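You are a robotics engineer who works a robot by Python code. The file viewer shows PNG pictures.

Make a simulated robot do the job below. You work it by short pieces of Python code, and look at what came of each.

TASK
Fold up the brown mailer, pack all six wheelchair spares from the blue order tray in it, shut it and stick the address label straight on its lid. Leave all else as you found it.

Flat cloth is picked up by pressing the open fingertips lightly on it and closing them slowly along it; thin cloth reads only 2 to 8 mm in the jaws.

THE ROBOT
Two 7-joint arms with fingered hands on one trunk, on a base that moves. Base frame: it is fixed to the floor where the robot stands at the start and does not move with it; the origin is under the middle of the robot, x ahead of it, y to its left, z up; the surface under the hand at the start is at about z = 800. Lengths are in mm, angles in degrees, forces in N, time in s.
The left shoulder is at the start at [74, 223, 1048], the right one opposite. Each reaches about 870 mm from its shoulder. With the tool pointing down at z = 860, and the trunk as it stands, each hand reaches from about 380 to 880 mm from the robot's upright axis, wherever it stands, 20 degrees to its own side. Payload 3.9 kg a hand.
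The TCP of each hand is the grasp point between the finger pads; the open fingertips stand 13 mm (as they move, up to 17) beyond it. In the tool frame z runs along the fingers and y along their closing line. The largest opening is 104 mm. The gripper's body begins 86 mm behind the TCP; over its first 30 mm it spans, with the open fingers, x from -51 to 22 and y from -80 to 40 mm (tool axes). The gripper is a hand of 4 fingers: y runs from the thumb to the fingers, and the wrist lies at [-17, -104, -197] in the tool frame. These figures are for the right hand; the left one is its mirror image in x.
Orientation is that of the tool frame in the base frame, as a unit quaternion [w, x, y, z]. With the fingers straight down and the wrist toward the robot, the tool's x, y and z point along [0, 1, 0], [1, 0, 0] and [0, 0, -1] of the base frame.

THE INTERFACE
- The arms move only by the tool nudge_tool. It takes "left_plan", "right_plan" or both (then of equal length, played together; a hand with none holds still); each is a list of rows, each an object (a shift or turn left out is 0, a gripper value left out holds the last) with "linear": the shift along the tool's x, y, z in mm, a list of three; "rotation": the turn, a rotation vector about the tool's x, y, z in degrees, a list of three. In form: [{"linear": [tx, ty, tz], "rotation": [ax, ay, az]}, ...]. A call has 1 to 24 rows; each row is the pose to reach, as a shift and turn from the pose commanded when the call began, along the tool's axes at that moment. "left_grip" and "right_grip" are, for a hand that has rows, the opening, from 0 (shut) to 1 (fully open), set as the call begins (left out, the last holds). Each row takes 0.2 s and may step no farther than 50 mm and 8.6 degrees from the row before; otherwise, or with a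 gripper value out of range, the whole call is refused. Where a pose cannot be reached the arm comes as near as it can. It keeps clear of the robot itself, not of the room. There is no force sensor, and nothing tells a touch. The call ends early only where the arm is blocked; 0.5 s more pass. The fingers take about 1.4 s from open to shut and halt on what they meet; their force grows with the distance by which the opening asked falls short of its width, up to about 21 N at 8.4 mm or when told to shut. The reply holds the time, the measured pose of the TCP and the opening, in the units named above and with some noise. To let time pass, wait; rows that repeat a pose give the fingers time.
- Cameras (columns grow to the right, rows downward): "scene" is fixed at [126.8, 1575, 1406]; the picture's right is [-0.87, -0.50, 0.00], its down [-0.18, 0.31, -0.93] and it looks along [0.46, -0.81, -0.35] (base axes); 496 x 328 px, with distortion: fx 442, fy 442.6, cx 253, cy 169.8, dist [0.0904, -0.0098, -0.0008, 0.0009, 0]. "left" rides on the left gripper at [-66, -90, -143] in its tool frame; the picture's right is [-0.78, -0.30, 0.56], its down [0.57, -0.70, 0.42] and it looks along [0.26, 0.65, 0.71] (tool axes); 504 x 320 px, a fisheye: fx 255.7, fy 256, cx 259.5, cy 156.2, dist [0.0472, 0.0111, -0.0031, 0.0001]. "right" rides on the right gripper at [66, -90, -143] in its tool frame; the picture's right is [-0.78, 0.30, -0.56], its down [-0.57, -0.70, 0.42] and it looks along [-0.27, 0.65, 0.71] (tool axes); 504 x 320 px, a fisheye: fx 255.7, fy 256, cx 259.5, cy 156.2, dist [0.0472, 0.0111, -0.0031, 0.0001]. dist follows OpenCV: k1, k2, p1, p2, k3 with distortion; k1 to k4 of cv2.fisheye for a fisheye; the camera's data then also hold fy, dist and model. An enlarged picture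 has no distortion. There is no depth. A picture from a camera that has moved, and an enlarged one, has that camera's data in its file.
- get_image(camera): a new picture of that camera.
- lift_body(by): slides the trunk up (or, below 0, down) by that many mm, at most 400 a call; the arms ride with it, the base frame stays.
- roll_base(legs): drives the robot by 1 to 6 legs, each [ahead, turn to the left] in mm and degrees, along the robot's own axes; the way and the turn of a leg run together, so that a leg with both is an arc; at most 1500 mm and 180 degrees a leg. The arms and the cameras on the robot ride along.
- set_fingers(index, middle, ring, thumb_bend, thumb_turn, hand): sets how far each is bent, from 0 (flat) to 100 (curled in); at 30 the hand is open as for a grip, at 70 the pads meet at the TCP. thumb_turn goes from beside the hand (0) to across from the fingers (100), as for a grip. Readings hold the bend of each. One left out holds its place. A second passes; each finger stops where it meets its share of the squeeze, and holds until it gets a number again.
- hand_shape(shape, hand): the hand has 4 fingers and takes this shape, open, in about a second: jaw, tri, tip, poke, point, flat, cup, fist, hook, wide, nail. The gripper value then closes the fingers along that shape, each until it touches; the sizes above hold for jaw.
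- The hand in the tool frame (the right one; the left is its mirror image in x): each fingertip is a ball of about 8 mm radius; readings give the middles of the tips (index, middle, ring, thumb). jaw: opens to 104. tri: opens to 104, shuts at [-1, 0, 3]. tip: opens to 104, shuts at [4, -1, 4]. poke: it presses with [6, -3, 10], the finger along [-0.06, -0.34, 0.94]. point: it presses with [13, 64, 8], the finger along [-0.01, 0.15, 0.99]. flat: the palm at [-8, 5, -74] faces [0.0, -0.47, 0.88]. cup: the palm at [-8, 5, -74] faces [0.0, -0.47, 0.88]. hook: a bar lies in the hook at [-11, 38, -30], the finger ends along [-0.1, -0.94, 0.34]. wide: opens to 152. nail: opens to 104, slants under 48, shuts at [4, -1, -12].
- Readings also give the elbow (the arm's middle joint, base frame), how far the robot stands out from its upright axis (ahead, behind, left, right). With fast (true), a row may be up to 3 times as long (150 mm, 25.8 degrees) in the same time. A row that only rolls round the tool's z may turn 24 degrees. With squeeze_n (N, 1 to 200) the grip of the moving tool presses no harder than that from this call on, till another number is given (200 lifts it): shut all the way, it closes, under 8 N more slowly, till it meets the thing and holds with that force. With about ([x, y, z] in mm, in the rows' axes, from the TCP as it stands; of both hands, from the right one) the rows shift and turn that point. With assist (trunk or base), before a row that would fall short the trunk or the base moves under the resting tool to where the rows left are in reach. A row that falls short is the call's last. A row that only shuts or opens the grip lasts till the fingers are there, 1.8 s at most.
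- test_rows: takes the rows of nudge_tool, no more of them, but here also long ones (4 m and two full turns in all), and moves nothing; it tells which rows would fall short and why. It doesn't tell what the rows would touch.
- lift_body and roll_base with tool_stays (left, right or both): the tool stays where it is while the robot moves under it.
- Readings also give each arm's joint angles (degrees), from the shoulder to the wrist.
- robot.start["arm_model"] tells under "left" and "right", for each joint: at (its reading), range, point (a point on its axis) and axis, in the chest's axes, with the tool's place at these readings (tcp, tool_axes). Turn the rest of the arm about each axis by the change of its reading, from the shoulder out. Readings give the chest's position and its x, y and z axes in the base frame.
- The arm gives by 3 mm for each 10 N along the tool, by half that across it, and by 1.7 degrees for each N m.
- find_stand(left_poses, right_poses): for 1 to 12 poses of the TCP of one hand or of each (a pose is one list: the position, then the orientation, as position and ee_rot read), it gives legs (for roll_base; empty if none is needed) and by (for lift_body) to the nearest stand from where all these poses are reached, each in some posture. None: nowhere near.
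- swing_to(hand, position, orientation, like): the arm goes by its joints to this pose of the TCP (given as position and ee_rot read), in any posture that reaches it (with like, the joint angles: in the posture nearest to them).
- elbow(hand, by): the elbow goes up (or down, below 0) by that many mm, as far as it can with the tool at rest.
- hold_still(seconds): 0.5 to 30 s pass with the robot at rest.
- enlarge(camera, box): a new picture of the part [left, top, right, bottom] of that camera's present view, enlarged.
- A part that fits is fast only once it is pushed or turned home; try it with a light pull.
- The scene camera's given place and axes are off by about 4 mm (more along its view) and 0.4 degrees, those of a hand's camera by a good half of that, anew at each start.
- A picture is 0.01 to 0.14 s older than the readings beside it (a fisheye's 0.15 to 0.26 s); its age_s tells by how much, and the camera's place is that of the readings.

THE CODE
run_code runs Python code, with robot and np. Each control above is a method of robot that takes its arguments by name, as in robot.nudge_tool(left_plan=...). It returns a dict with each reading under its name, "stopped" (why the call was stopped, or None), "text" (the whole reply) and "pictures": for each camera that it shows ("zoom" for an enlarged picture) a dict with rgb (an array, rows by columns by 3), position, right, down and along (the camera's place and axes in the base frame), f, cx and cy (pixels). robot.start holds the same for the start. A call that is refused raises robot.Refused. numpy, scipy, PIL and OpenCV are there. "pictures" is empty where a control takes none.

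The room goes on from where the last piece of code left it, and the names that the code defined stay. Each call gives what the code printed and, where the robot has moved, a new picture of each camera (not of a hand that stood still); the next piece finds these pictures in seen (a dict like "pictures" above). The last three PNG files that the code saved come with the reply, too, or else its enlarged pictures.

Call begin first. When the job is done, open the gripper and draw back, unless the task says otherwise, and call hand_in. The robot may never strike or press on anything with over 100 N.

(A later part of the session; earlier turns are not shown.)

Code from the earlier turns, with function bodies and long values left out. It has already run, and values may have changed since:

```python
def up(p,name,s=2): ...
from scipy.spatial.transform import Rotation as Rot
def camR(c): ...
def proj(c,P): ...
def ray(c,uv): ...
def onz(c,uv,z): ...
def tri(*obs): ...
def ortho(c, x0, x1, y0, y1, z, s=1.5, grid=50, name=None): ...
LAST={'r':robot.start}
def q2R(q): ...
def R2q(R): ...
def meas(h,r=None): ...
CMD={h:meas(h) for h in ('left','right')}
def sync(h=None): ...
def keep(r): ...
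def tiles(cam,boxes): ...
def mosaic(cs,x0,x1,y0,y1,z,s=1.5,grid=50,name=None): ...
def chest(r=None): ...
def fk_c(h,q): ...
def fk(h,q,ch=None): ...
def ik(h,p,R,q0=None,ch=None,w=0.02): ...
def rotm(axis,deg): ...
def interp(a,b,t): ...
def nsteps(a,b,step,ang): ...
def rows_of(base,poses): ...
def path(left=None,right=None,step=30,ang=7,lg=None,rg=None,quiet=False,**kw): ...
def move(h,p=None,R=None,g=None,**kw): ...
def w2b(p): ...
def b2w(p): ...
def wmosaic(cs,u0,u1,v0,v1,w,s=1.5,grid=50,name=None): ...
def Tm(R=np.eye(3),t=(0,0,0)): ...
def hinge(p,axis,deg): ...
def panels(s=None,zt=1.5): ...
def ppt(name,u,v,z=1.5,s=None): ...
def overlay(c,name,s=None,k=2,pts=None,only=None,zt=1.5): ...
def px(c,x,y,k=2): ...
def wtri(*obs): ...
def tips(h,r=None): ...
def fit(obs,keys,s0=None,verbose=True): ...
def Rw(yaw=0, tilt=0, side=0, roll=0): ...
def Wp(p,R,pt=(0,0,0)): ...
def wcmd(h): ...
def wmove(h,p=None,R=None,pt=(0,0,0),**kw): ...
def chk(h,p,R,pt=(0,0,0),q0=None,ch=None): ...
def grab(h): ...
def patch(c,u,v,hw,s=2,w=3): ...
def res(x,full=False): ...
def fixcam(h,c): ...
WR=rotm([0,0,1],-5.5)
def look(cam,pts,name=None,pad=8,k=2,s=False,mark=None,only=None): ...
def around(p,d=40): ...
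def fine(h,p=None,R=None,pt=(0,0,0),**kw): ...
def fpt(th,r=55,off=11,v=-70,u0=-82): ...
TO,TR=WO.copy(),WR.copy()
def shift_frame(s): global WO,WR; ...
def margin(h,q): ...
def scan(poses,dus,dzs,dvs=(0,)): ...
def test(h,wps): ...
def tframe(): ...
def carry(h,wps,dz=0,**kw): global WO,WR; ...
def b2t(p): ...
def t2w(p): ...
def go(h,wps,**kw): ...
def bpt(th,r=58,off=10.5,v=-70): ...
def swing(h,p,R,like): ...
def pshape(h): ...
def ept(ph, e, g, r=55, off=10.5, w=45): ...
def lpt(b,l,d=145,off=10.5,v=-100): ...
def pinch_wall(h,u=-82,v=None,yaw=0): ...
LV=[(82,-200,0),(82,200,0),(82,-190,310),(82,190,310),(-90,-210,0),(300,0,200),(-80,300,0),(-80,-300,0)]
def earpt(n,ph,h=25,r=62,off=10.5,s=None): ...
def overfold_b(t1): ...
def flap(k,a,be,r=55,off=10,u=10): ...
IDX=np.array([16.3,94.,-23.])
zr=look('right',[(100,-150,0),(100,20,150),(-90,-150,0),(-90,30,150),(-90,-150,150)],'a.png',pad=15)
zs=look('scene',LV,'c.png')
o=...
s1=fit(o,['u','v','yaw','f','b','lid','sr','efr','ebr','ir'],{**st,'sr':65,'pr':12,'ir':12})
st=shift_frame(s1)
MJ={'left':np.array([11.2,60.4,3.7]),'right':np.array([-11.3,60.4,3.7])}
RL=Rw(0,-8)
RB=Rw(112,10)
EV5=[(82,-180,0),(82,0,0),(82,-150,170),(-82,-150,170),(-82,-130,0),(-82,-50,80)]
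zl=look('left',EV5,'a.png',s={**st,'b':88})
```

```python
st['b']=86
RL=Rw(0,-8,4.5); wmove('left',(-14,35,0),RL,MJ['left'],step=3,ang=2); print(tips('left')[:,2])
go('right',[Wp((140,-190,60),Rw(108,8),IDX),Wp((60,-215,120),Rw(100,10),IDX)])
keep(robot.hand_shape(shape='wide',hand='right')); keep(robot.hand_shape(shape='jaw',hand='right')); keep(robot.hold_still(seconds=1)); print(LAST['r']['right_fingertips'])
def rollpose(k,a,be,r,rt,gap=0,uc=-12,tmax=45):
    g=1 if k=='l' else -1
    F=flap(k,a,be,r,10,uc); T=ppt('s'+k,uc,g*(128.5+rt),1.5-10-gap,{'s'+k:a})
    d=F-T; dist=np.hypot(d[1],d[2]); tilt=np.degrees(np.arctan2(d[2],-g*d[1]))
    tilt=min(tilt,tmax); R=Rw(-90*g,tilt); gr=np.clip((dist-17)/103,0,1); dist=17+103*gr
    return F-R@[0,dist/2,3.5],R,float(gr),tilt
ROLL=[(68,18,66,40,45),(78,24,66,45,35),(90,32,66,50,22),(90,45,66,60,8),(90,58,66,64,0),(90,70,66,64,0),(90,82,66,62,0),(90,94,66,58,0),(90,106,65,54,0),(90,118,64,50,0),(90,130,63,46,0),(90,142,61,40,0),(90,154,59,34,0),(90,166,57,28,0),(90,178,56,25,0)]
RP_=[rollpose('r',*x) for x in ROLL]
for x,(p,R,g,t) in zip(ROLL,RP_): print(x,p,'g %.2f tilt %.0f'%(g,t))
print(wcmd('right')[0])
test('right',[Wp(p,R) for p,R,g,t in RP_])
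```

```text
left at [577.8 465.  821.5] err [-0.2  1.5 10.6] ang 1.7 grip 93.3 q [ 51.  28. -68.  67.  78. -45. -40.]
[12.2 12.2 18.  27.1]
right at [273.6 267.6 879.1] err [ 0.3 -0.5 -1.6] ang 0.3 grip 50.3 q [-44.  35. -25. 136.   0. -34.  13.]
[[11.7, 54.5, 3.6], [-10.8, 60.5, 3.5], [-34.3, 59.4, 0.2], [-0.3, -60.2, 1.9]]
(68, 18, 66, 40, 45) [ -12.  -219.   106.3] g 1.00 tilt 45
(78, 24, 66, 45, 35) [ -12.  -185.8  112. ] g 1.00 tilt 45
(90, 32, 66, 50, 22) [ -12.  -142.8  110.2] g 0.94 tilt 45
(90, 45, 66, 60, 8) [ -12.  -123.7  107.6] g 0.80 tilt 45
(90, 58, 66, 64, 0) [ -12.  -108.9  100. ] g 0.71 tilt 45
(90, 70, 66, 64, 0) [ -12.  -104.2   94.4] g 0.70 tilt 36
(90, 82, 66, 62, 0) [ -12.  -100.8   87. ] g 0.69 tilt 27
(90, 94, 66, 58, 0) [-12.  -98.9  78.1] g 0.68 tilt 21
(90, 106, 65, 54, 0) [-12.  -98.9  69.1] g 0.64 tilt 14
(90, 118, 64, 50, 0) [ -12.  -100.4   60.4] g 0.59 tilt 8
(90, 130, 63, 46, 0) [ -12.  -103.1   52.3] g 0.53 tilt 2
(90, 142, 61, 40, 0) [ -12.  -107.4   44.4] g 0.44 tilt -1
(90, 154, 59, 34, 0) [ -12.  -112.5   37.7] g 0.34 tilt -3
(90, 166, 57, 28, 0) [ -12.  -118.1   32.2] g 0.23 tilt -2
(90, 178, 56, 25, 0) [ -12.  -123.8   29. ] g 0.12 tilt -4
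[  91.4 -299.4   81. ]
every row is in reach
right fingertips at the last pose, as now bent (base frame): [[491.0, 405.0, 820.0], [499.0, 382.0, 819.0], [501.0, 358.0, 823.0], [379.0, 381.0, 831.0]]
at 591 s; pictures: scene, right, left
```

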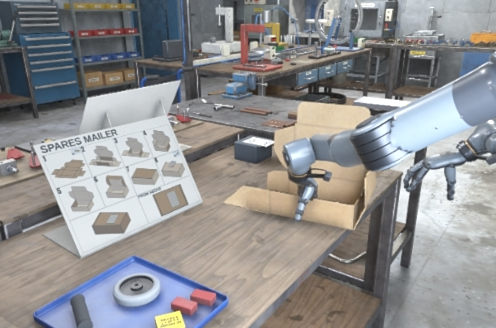

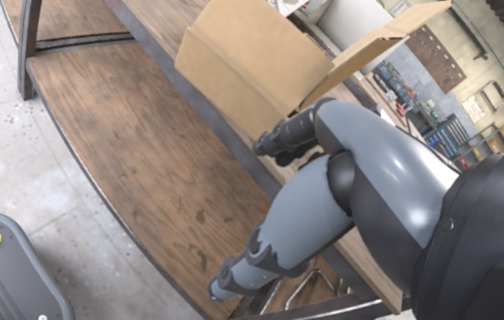

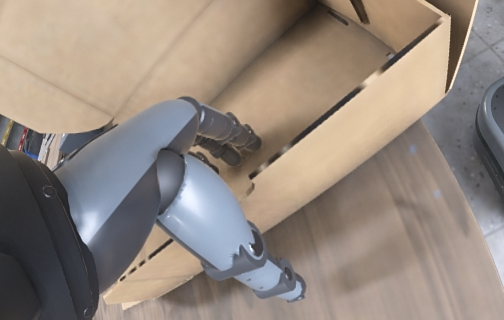

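```python
def rollstep(h,k,x,**kw):
    p,R,g,t=rollpose(k,*x,**kw); wmove(h,p,R,g=g,step=7,ang=4,quiet=True)
    pm,Rm=meas(h); print(x[:2],'err',WR.T@(pm-CMD[h][0]),'ang %.1f'%np.degrees(Rot.from_matrix(Rm@CMD[h][1].T).magnitude()),'mid',tips(h)[1],'th',tips(h)[3],'want',flap(k,x[0],x[1],x[2])[1:])
p,R,g,t=RP_[0]
go('right',[Wp(p+[0,-15,0],R)]); fine('right',p,R)
for x in ROLL[1:6]: rollstep('right','r',x)
EV5=[(82,-140,0),(82,0,0),(82,-80,140),(-82,-140,100),(-82,-130,0),(-82,-40,110)]
zl=look('left',EV5,'a.png',s={**st,'sr':90,'pr':35,'ir':35})
```

```text
right at [328.2 376.8 904. ] err [-0.1 -0.6 -2. ] ang 0.3 grip 95.5 q [ -30.   35.  -42.  111. -109.  -34.  124.]
right at [343.9 378.4 907.6] err [ 0.6 -0.5  1.6] ang 0.1 grip 95.5 q [ -28.   33.  -41.  110. -107.  -32.  122.]
(78, 24) err [0.2 0.6 0.9] ang 0.1 mid [  -0.9 -140.   153.2] th [ -11.5 -226.4   69. ] want [-140.9  151.9]
(90, 32) err [ 0.   1.3 -0. ] ang 0.1 mid [ -1.4 -98.9 146.3] th [ -11.9 -181.8   67.5] want [-100.1  148. ]
(90, 45) err [0.4 2.  0.1] ang 0.3 mid [  0.1 -84.8 139.6] th [ -12.7 -155.2   69.2] want [-86.2 140.2]
(90, 58) err [1.4 2.6 1.3] ang 0.2 mid [  0.6 -72.3 129.5] th [ -10.7 -139.9   64.5] want [-74.4 129.6]
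(90, 70) err [2.1 1.9 2.2] ang 0.3 mid [  0.9 -62.7 119.8] th [  -9.6 -137.2   67.1] want [-65.9 117.7]
at 608 s; pictures: scene, right, a.png
```

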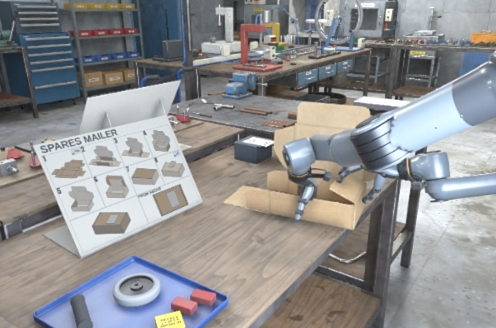

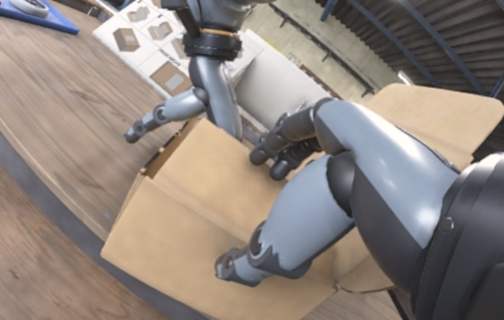

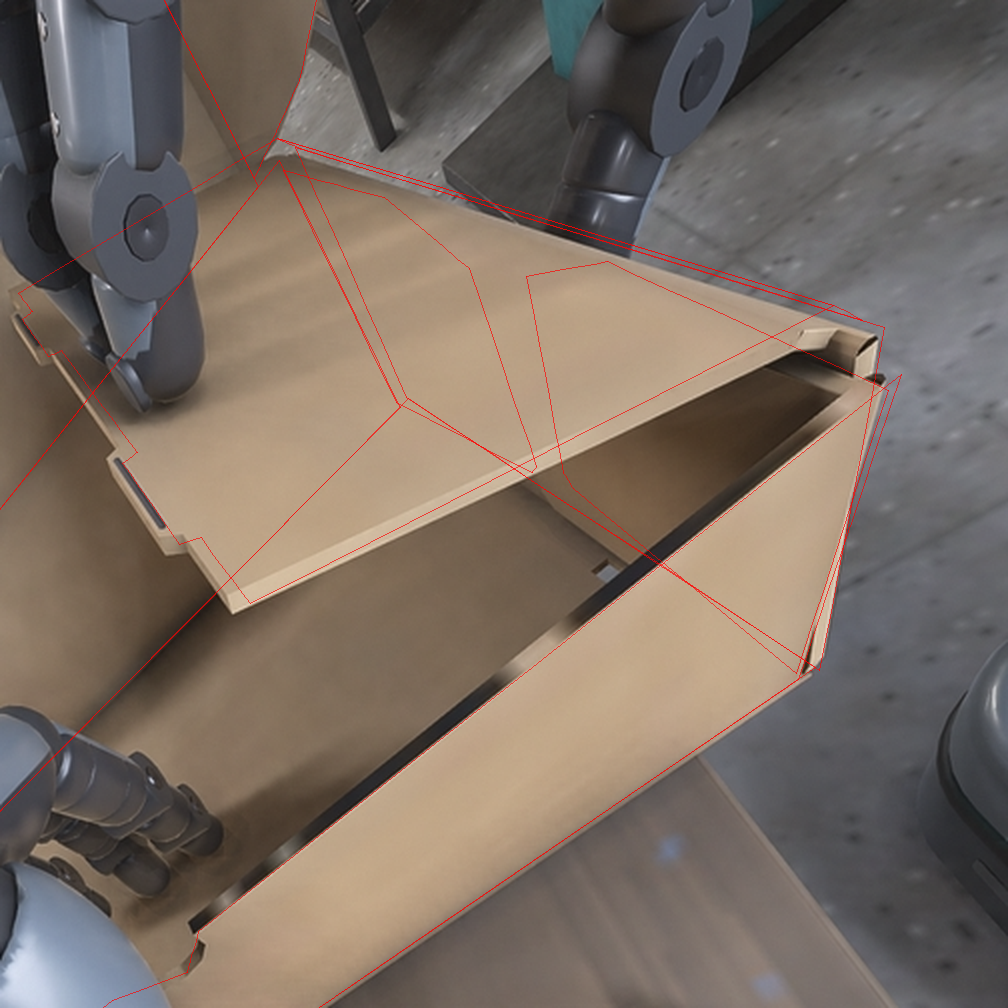

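```python
CMD['right']=(CMD['right'][0]+WR@np.array([1.0,1.5,0.5]),CMD['right'][1])
for x in ROLL[6:11]: rollstep('right','r',x)
EV6=[(82,-140,0),(82,-30,0),(82,-80,100),(-82,-140,90),(-82,-130,0),(-82,-50,80)]
zl=look('left',EV6,'a.png',s={**st,'sr':90,'pr':65,'ir':65})
```

```text
(90, 82) err [ 0.8 -0.1  0.4] ang 0.4 mid [ -0.4 -58.4 104.7] th [ -12.6 -139.1   63.1] want [-59.9 104.4]
(90, 94) err [-0.   0.3  0.1] ang 0.3 mid [ -1.2 -56.2  90. ] th [ -11.9 -138.3   60. ] want [-56.8  90.1]
(90, 106) err [ 0.7 -0.2 -0.4] ang 0.4 mid [ -0.1 -58.5  74.2] th [ -11.6 -138.9   55.6] want [-57.7  75.9]
(90, 118) err [ 0.   1.1 -0.1] ang 0.3 mid [ -1.3 -60.7  62.6] th [ -12.2 -137.6   51.7] want [-61.3  62.4]
(90, 130) err [0.1 1.3 1.7] ang 0.2 mid [ -1.  -63.9  51.3] th [ -11.7 -136.3   49.6] want [-67.5  50.1]
at 617 s; pictures: scene, right, a.png
```

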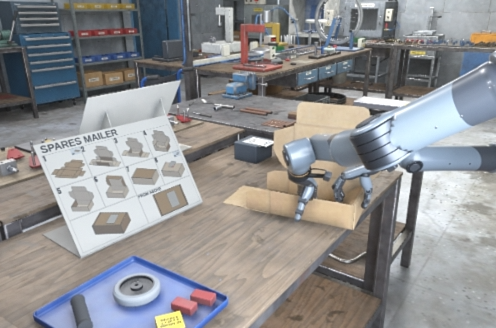

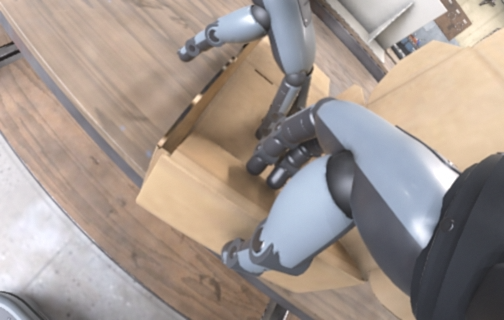

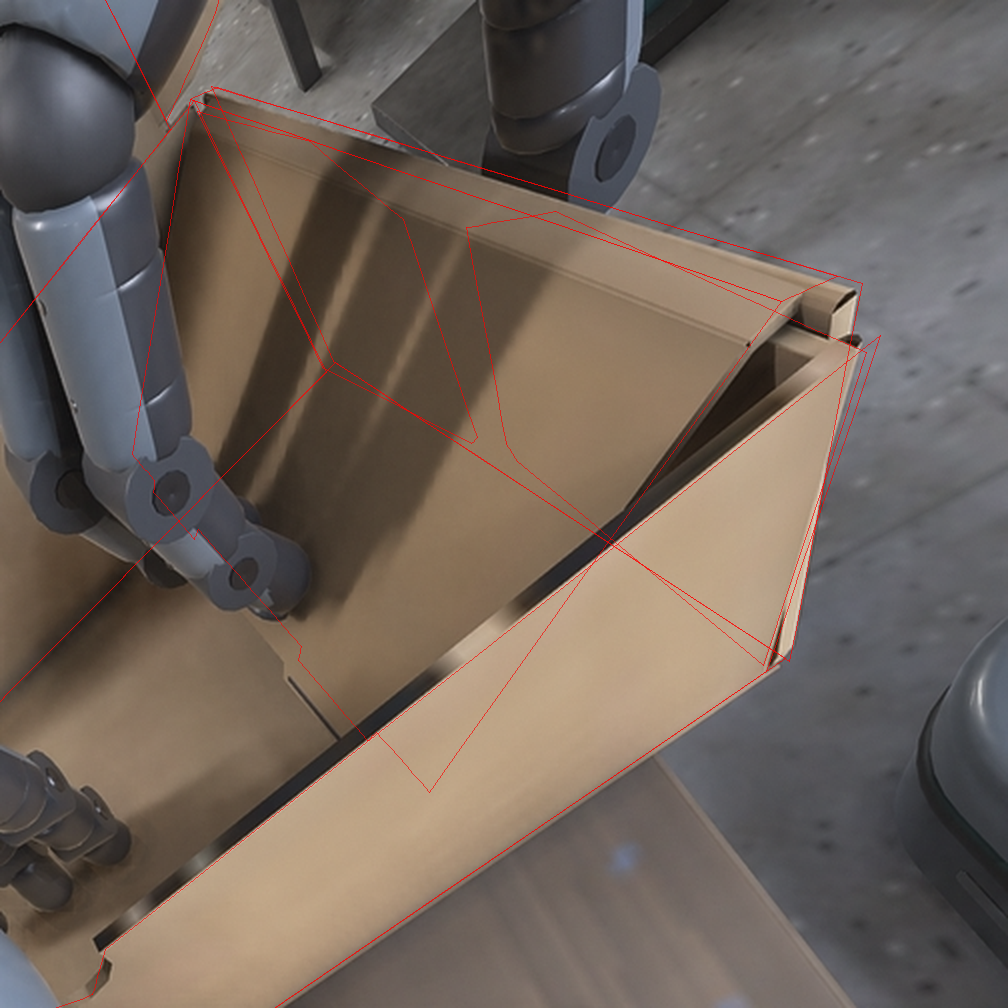

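```python
for x in ROLL[11:14]: rollstep('right','r',x)
EV7=[(82,-140,0),(82,-70,0),(82,-120,90),(-82,-130,85),(-60,-80,0)]
zl=look('left',EV7,'a.png',s=False)
rollstep('right','r',ROLL[14]); keep(robot.hold_still(seconds=0.5)); print(LAST['r']['right_fingertips'],tips('right'))
zl=look('left',EV7,'b.png',s=False)
```

```text
(90, 142) err [-1.3  0.7  0.8] ang 0.4 mid [ -2.1 -75.2  40.8] th [ -13.6 -134.6   43. ] want [-76.4  40.4]
(90, 154) err [-0.5  0.5 -0.6] ang 0.3 mid [ -1.2 -88.1  33.6] th [ -11.9 -132.9   36.7] want [-86.8  32.9]
(90, 166) err [-0.5  1.2  3.9] ang 0.4 mid [ -0.6 -96.9  32.3] th [ -11.5 -132.9   35.1] want [-98.1  28. ]
(90, 178) err [-0.1  5.1  4.6] ang 1.3 mid [ -0.2 -98.6  29.6] th [ -10.9 -133.6   33.4] want [-109.6   24.5]
[[8.4, 21.0, 4.5], [-11.8, 20.3, 3.1], [-30.4, 20.0, 0.3], [-1.2, -14.8, 0.9]] [[ -20.4  -98.1   28.1]
 [  -0.2  -98.8   29.6]
 [  18.4  -99.1   32.4]
 [ -10.9 -133.8   33.4]]
at 626 s; pictures: scene, right, a.png, b.png
```

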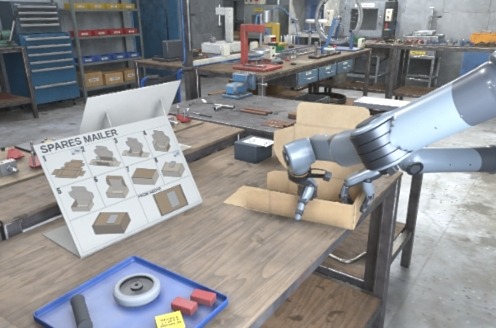

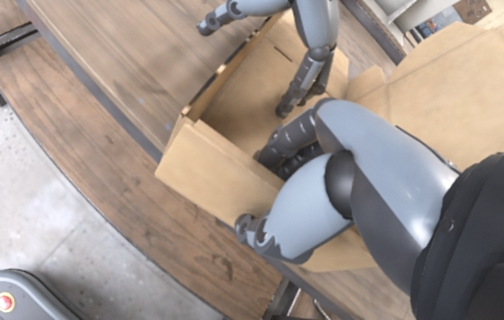

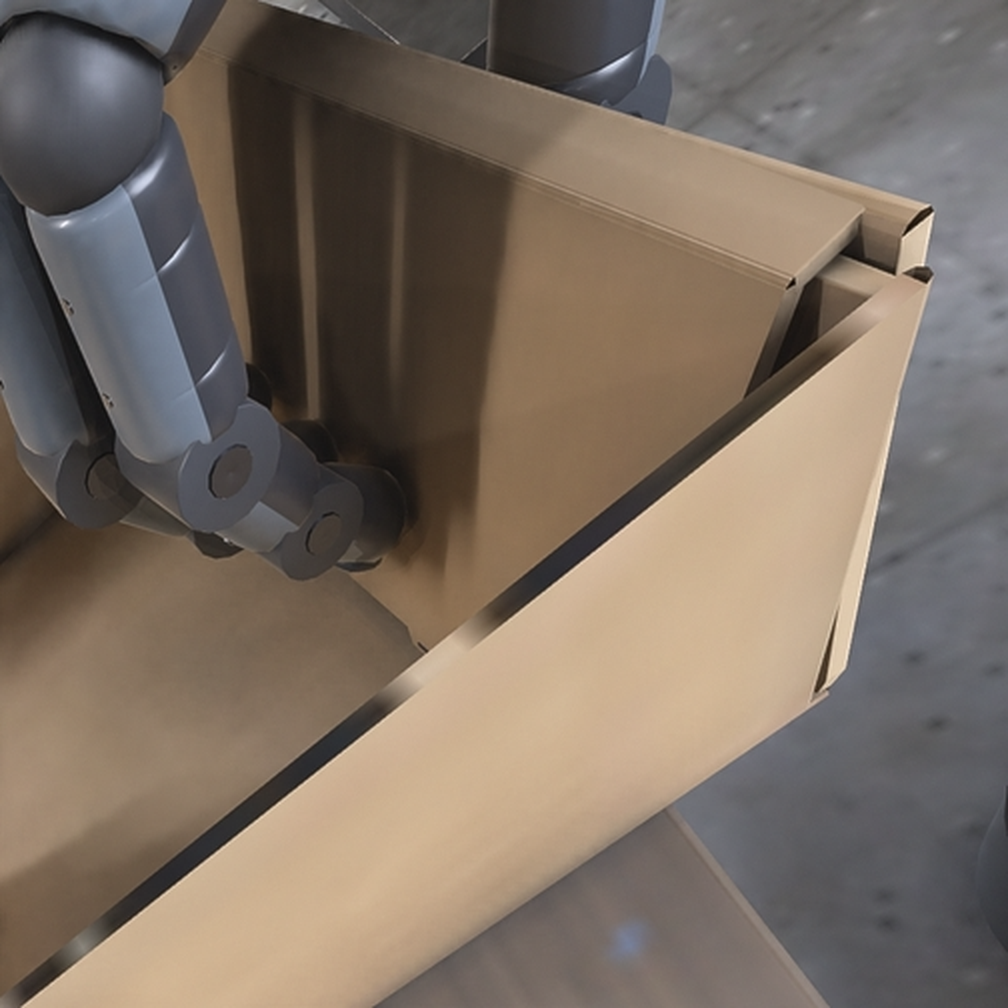

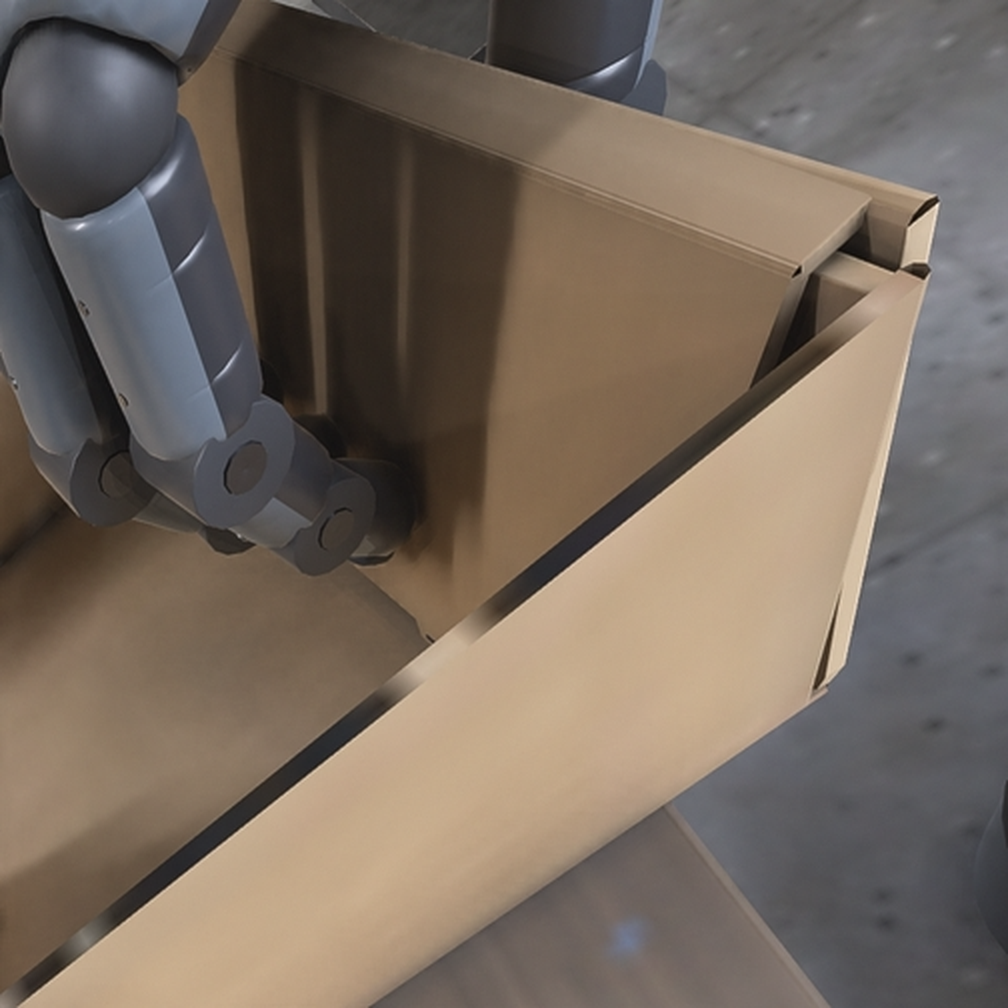

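```python
def stat(h):
    pm,Rm=meas(h); print('err',WR.T@(pm-CMD[h][0]),'ang %.1f'%np.degrees(Rot.from_matrix(Rm@CMD[h][1].T).magnitude()),'grip',LAST['r'][h+'_grip_width']); print(tips(h))
wmove('right',(-12,-121,34),Rw(90,-2),step=3,ang=2,quiet=True); stat('right')
wmove('right',(-12,-123,36),Rw(90,8),g=0,squeeze_n=200,step=3,ang=2,quiet=True); keep(robot.hold_still(seconds=1)); stat('right')
zl=look('left',EV7,'a.png',s=False)
```

```text
err [0.5 1.9 1.4] ang 0.2 grip 21.7
[[ -20.1 -100.5   30.6]
 [  -0.8 -100.8   31.9]
 [  19.1  -99.6   35.7]
 [ -11.5 -133.    34.3]]
err [ 0.1 -1.3 -0.7] ang 0.3 grip 17.5
[[ -19.1 -107.2   33.4]
 [  -1.6 -108.5   33.8]
 [  18.5 -106.9   37.7]
 [ -12.6 -134.    33. ]]
at 633 s; pictures: scene, right, a.png
```

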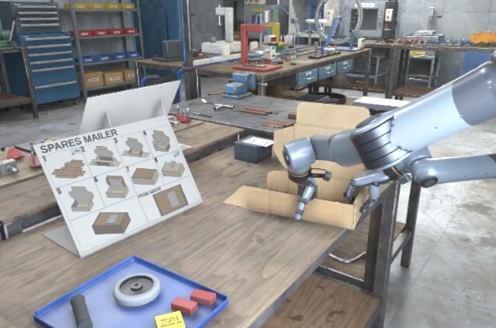

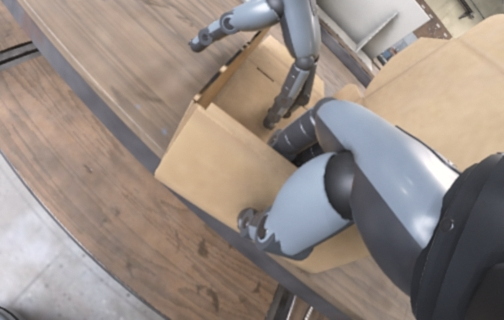

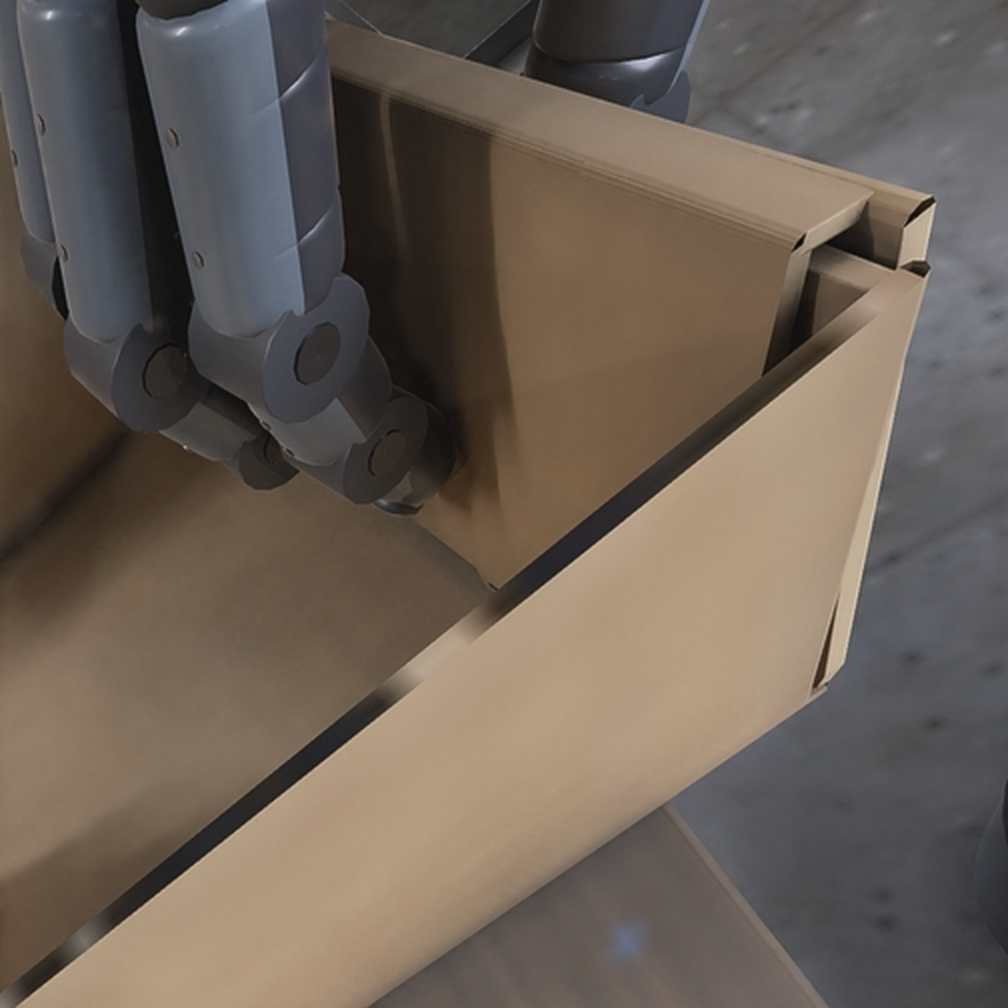

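```python
wmove('right',(-12,-124,37),Rw(90,14),g=0,step=2,ang=2,quiet=True); keep(robot.hold_still(seconds=1)); stat('right')
print(LAST['r']['right_fingertips'],LAST['r']['right_bend'])
zl=look('left',[(60,-125,0),(60,-100,0),(-60,-125,0),(-60,-100,0),(0,-110,40)],'a.png',s=False)
zl2=look('left',EV7,'b.png',s={**st,'sr':90,'pr':90,'ir':90},only=['base','ir','pr','sr'])
```

```text
err [ 0.6 -1.  -1.7] ang 0.3 grip 11.7
[[ -19.7 -111.6   35.7]
 [   0.3 -112.2   35.1]
 [  20.  -112.1   39.5]
 [ -11.1 -133.3   32.1]]
[[8.3, 13.2, 2.8], [-11.7, 12.4, 3.2], [-31.4, 13.5, -1.1], [-0.3, -8.8, 1.1]] [68.0, 68.0, 67.0, 67.0, 100.0]
at 640 s; pictures: scene, right, a.png, b.png
```

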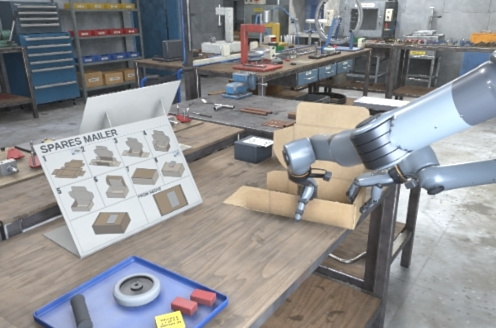

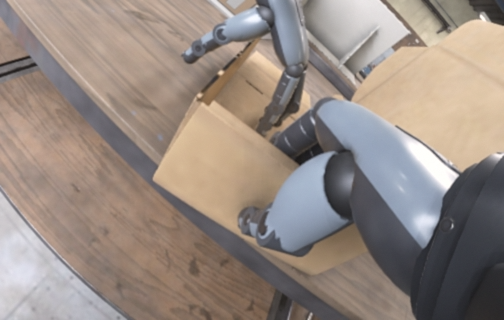

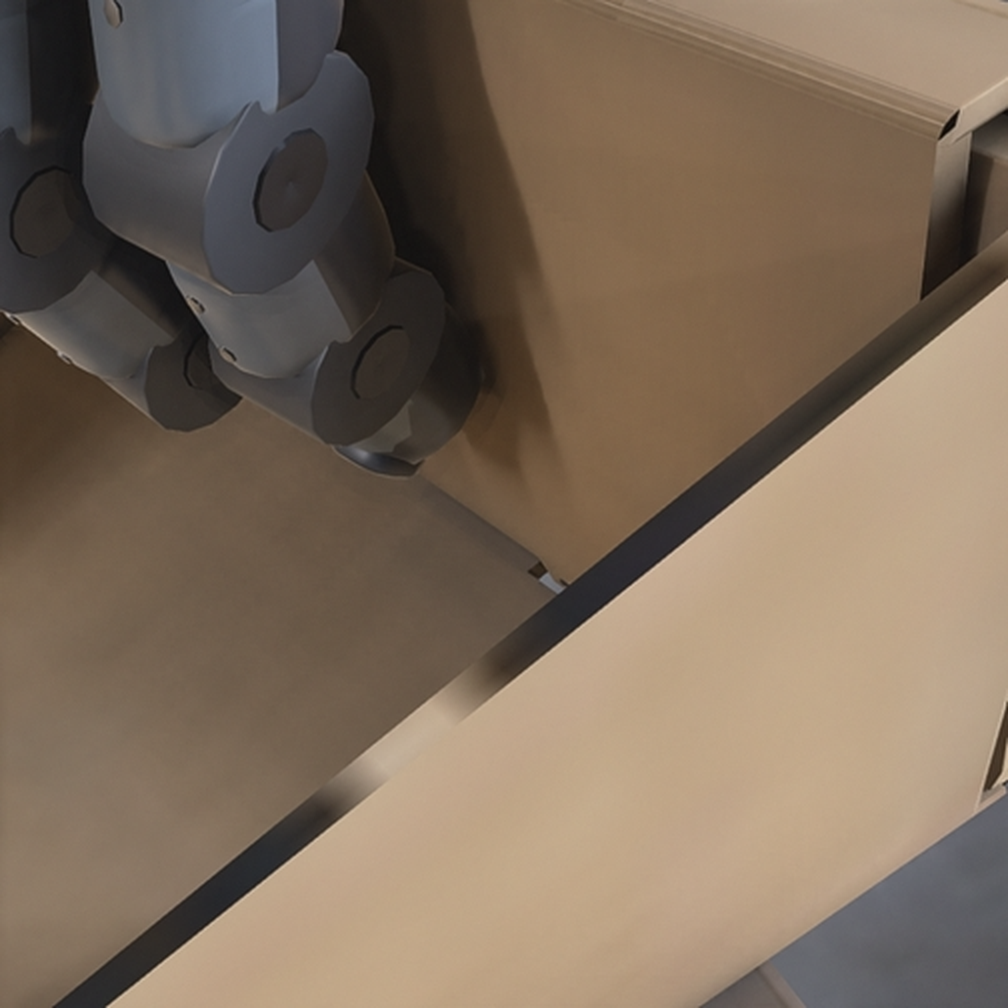

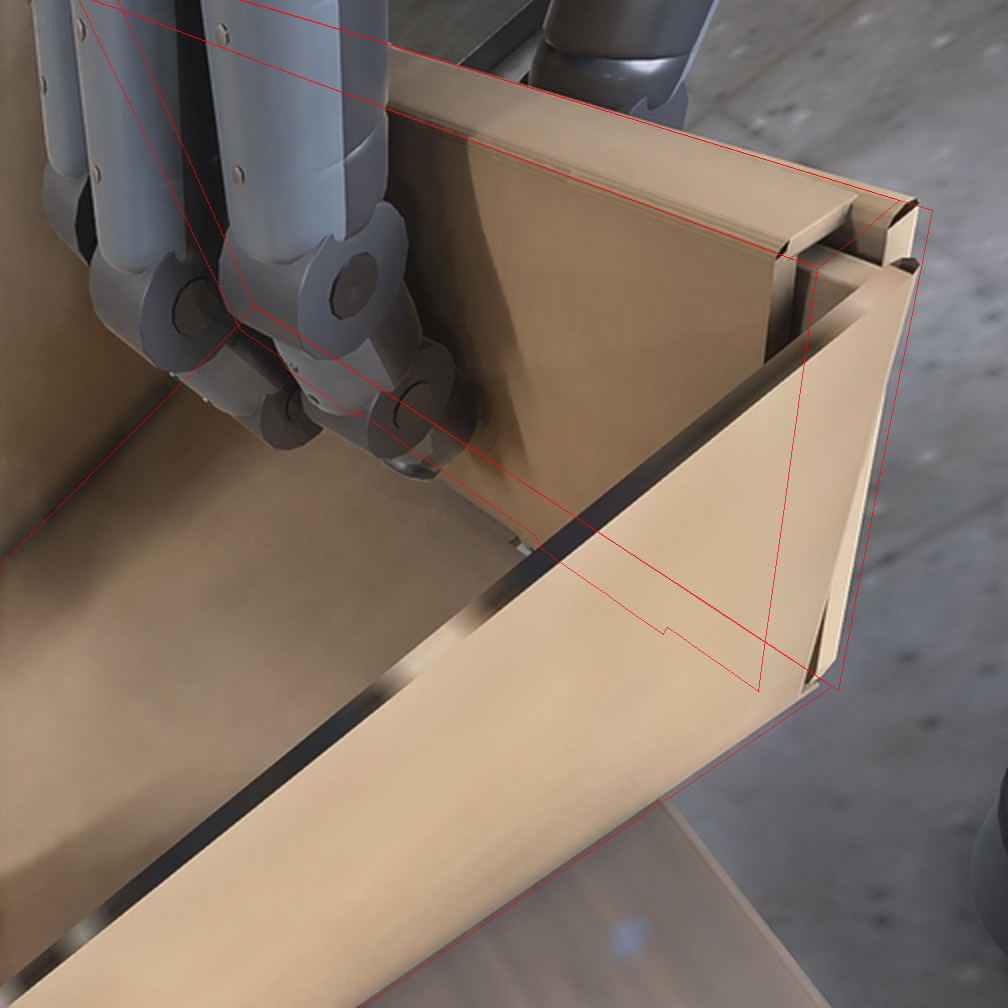

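```python
wmove('right',(-12,-123.5,33),Rw(90,0),g=0,step=2,ang=2,quiet=True); keep(robot.hold_still(seconds=0.5)); stat('right')
TV=[(60,-125,0),(60,-100,0),(-60,-125,0),(-60,-100,0),(-80,-125,85)]
zl=look('left',TV,'a.png',s=False)
move('right',g=0.22,quiet=True); keep(robot.hold_still(seconds=1.5)); stat('right')
zl=look('left',TV,'b.png',s=False)
```

```text
err [-1.4  1.1  2.6] ang 0.2 grip 10.1
[[ -21.4 -111.3   32.1]
 [  -2.9 -112.2   33.4]
 [  17.6 -108.4   36.2]
 [ -12.8 -132.    34.5]]
err [ 0.4  0.3 -1.5] ang 0.2 grip 20.9
[[ -19.6 -104.4   27.5]
 [  -0.3 -104.4   27.4]
 [  19.3 -103.3   31.4]
 [ -10.3 -143.2   28.8]]
at 652 s; pictures: scene, right, a.png, b.png
```

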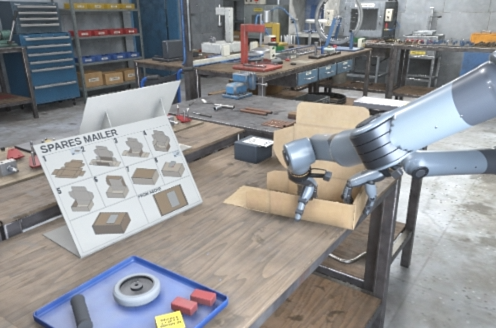

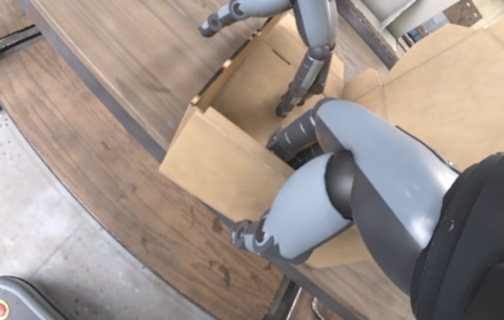

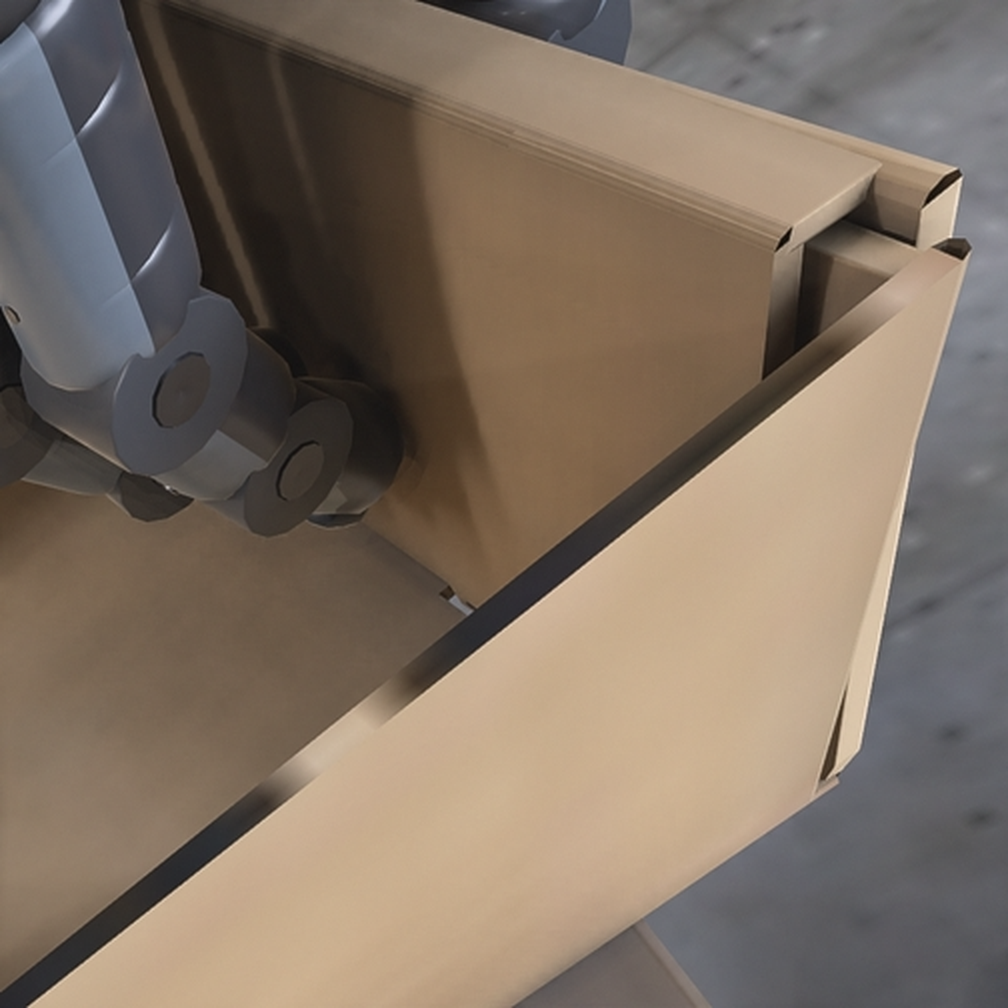

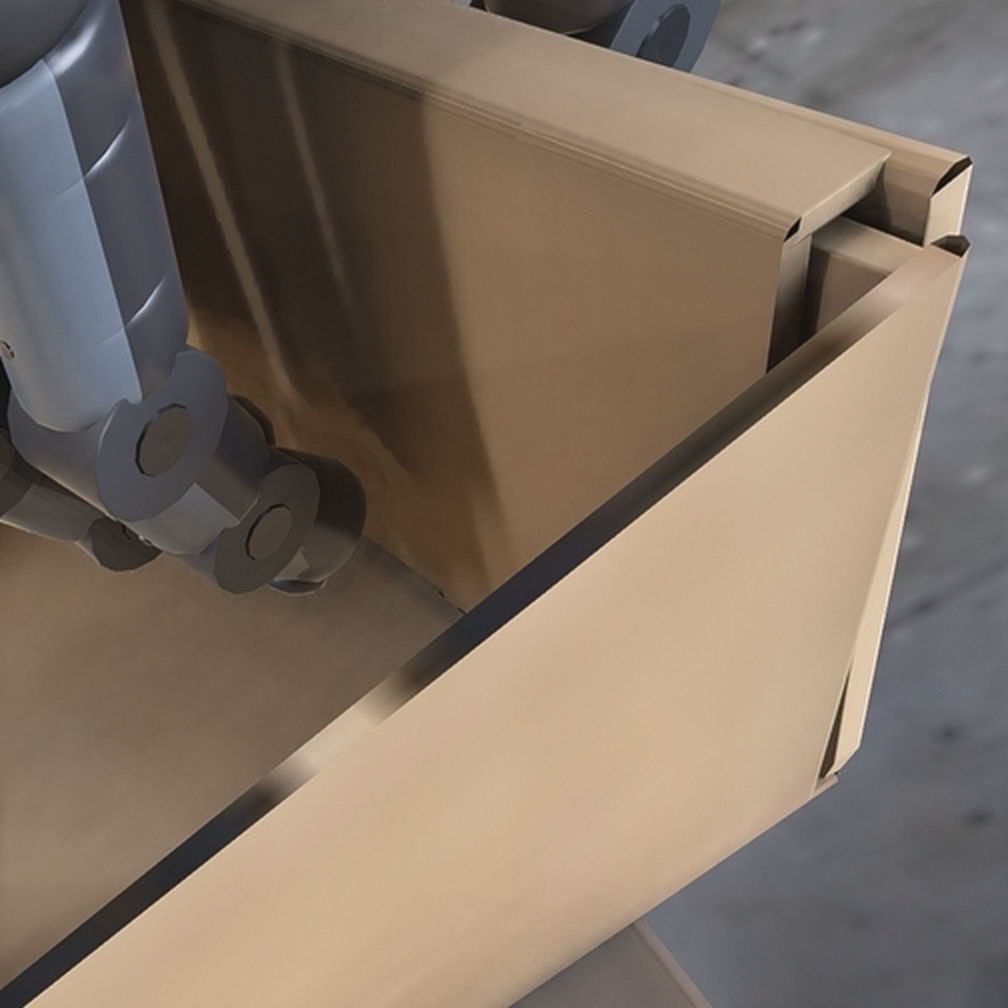

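```python
st.update(sr=90,pr=90,ir=90,efr=90,ebr=90,f=89,b=88)
wmove('right',(-12,-124,130),Rw(90,0),g=0.35,step=15)
wmove('left',wcmd('left')[0]+[0,0,25],step=10); wmove('left',(-75,30,130),Rw(0,-8),step=20)
wmove('left',(-40,110,130),Rw(-25,-10)); sync()
zl=look('left',[(82,-130,0),(82,-130,85),(-82,-130,0),(-82,-130,85),(0,-80,0)],'a.png',s=False)
zl2=look('left',[(82,-130,0),(82,-130,85),(-82,-130,0),(-82,-130,85),(-82,130,80),(82,130,0)],'b.png',s=st)
```

```text
right at [438.8 387.7 929.5] err [ 1.  -0.4 -0.2] ang 0.1 grip 34.6 q [  4.  18. -42. 117.  -5. -78.  36.]
left at [577.3 462.9 836.9] err [-0.7 -0.6  1. ] ang 0.5 grip 93.4 q [ 52.  29. -68.  70.  76. -48. -37.]
left at [582.9 466.7 930.1] err [-2.   0.9  0.4] ang 0.5 grip 93.4 q [ 58.  35. -62.  78.  82. -60. -33.]
['left hand out of reach, approached as far as the arm can: row 3 (row 3: the arm is stretched; short by 6.0 mm and 2.0 degrees)', "left joints allow a turn about the tool's z of: [0.0, 0.0]", 'trunk travel left (down, up): [-760.0, 180.0]']
Traceback (most recent call last):
  File "code84", line 5, in <module>
    wmove('left',(-40,110,130),Rw(-25,-10)); sync()
    ~~~~~^^^^^^^^^^^^^^^^^^^^^^^^^^^^^^^^^^
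  File "code18", line 9, in wmove
    return move(h,*Wp(p,R,pt),**kw)
  File "code9", line 67, in move
    return path(**{h:[(p,R)],('lg' if h=='left' else 'rg'):g},**kw)
  File "code9", line 59, in path
    raise RuntimeError('move stopped/short')
RuntimeError: move stopped/short
at 660 s; pictures: scene, right, left
```

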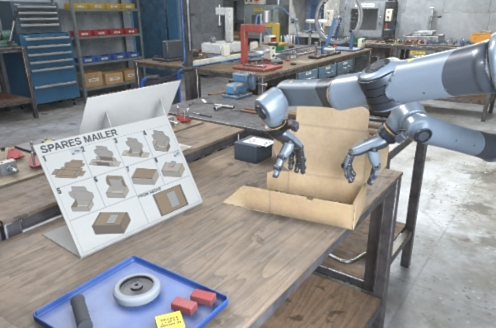

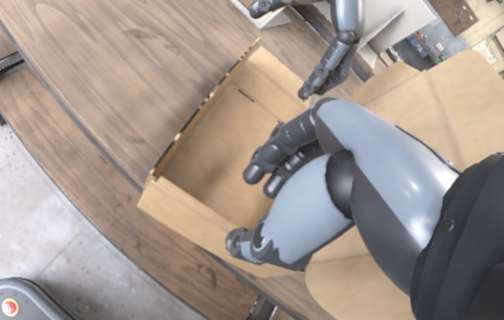

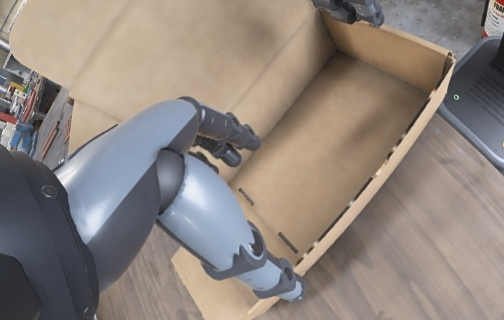

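```python
zl=look('left',[(82,-130,0),(82,-130,85),(-82,-130,0),(-82,-130,85),(0,-80,0)],'a.png',s=False)
zl2=look('left',[(70,-125,0),(-70,-125,0),(0,-110,15)],'b.png',s=False,pad=4)
```

```text
at 664 s; pictures: a.png, b.png
```

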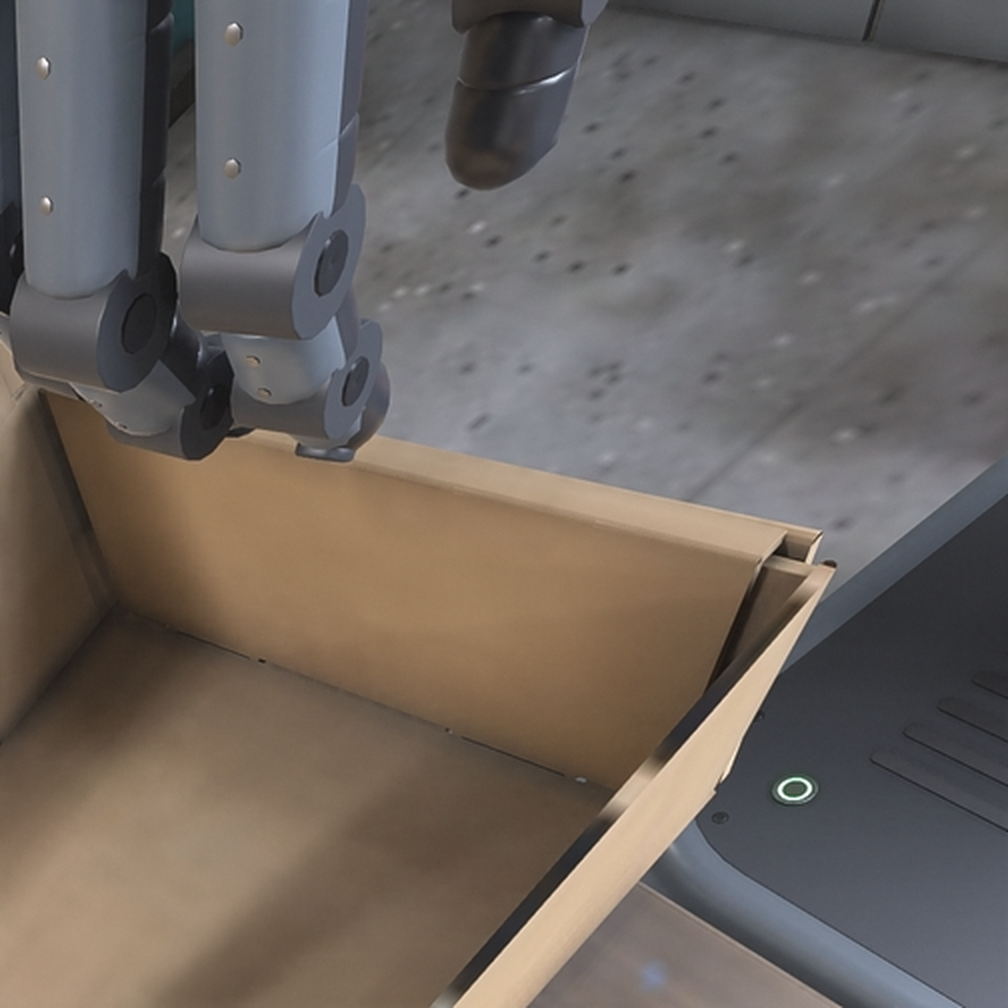

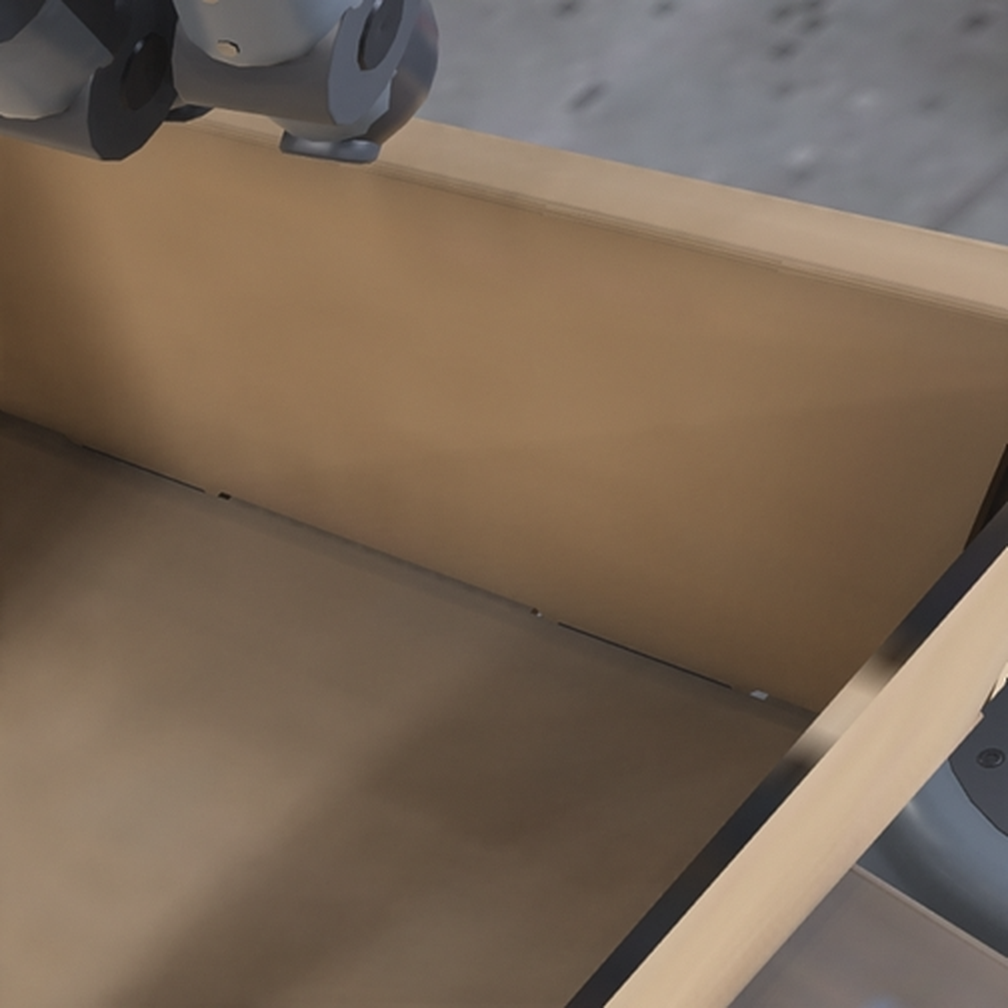

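```python
def Tp(p,R,pt=(0,0,0)): return (TO+TR@(np.array(p,float)-R@np.array(pt,float)),TR@R)
go('left',[Tp((20,130,190),Rw(-75,-8)),Tp((-60,330,220),Rw(-35,-10))])
wmove('right',(-12,-125,48),Rw(90,0),step=15)
move('right',g=0,squeeze_n=18); keep(robot.hold_still(seconds=0.5)); print(LAST['r']['right_fingertips'])
carry('right',[(9-9*i/15,-29+9*i/15,-79+89*i/15) for i in range(1,16)],step=10,ang=3)
BX=[(82,-130,0),(82,-130,85),(-82,-130,0),(-82,-130,85),(-82,300,0),(82,300,0),(82,190,200),(-82,205,80)]
zl=look('left',BX,'a.png',s=st)
```

```text
left at [ 528.9  751.9 1024. ] err [ 1.  -0.8  4.3] ang 0.4 grip 93.4 q [ 32.  87. -42. 116.  82. -53.   4.]
right at [437.1 387.8 848.6] err [ 0.3 -0.2  0.9] ang 0.2 grip 34.6 q [  0.  18. -44. 107.  -9. -65.  39.]
right at [437.2 388.  848.4] err [ 0.4 -0.   0.7] ang 0.3 grip 5.7 q [  0.  18. -44. 107.  -9. -64.  39.]
[[8.5, 9.8, 2.9], [-11.0, 9.8, 4.1], [-30.3, 9.5, -1.0], [-0.3, -10.1, 3.3]]
right at [552.3 273.6 848.6] err [0.4 0.6 0.9] ang 0.2 grip 3.4 q [ 47.  31. -45.  56.  92. -74. -85.]
at 684 s; pictures: scene, right, left, a.png
```

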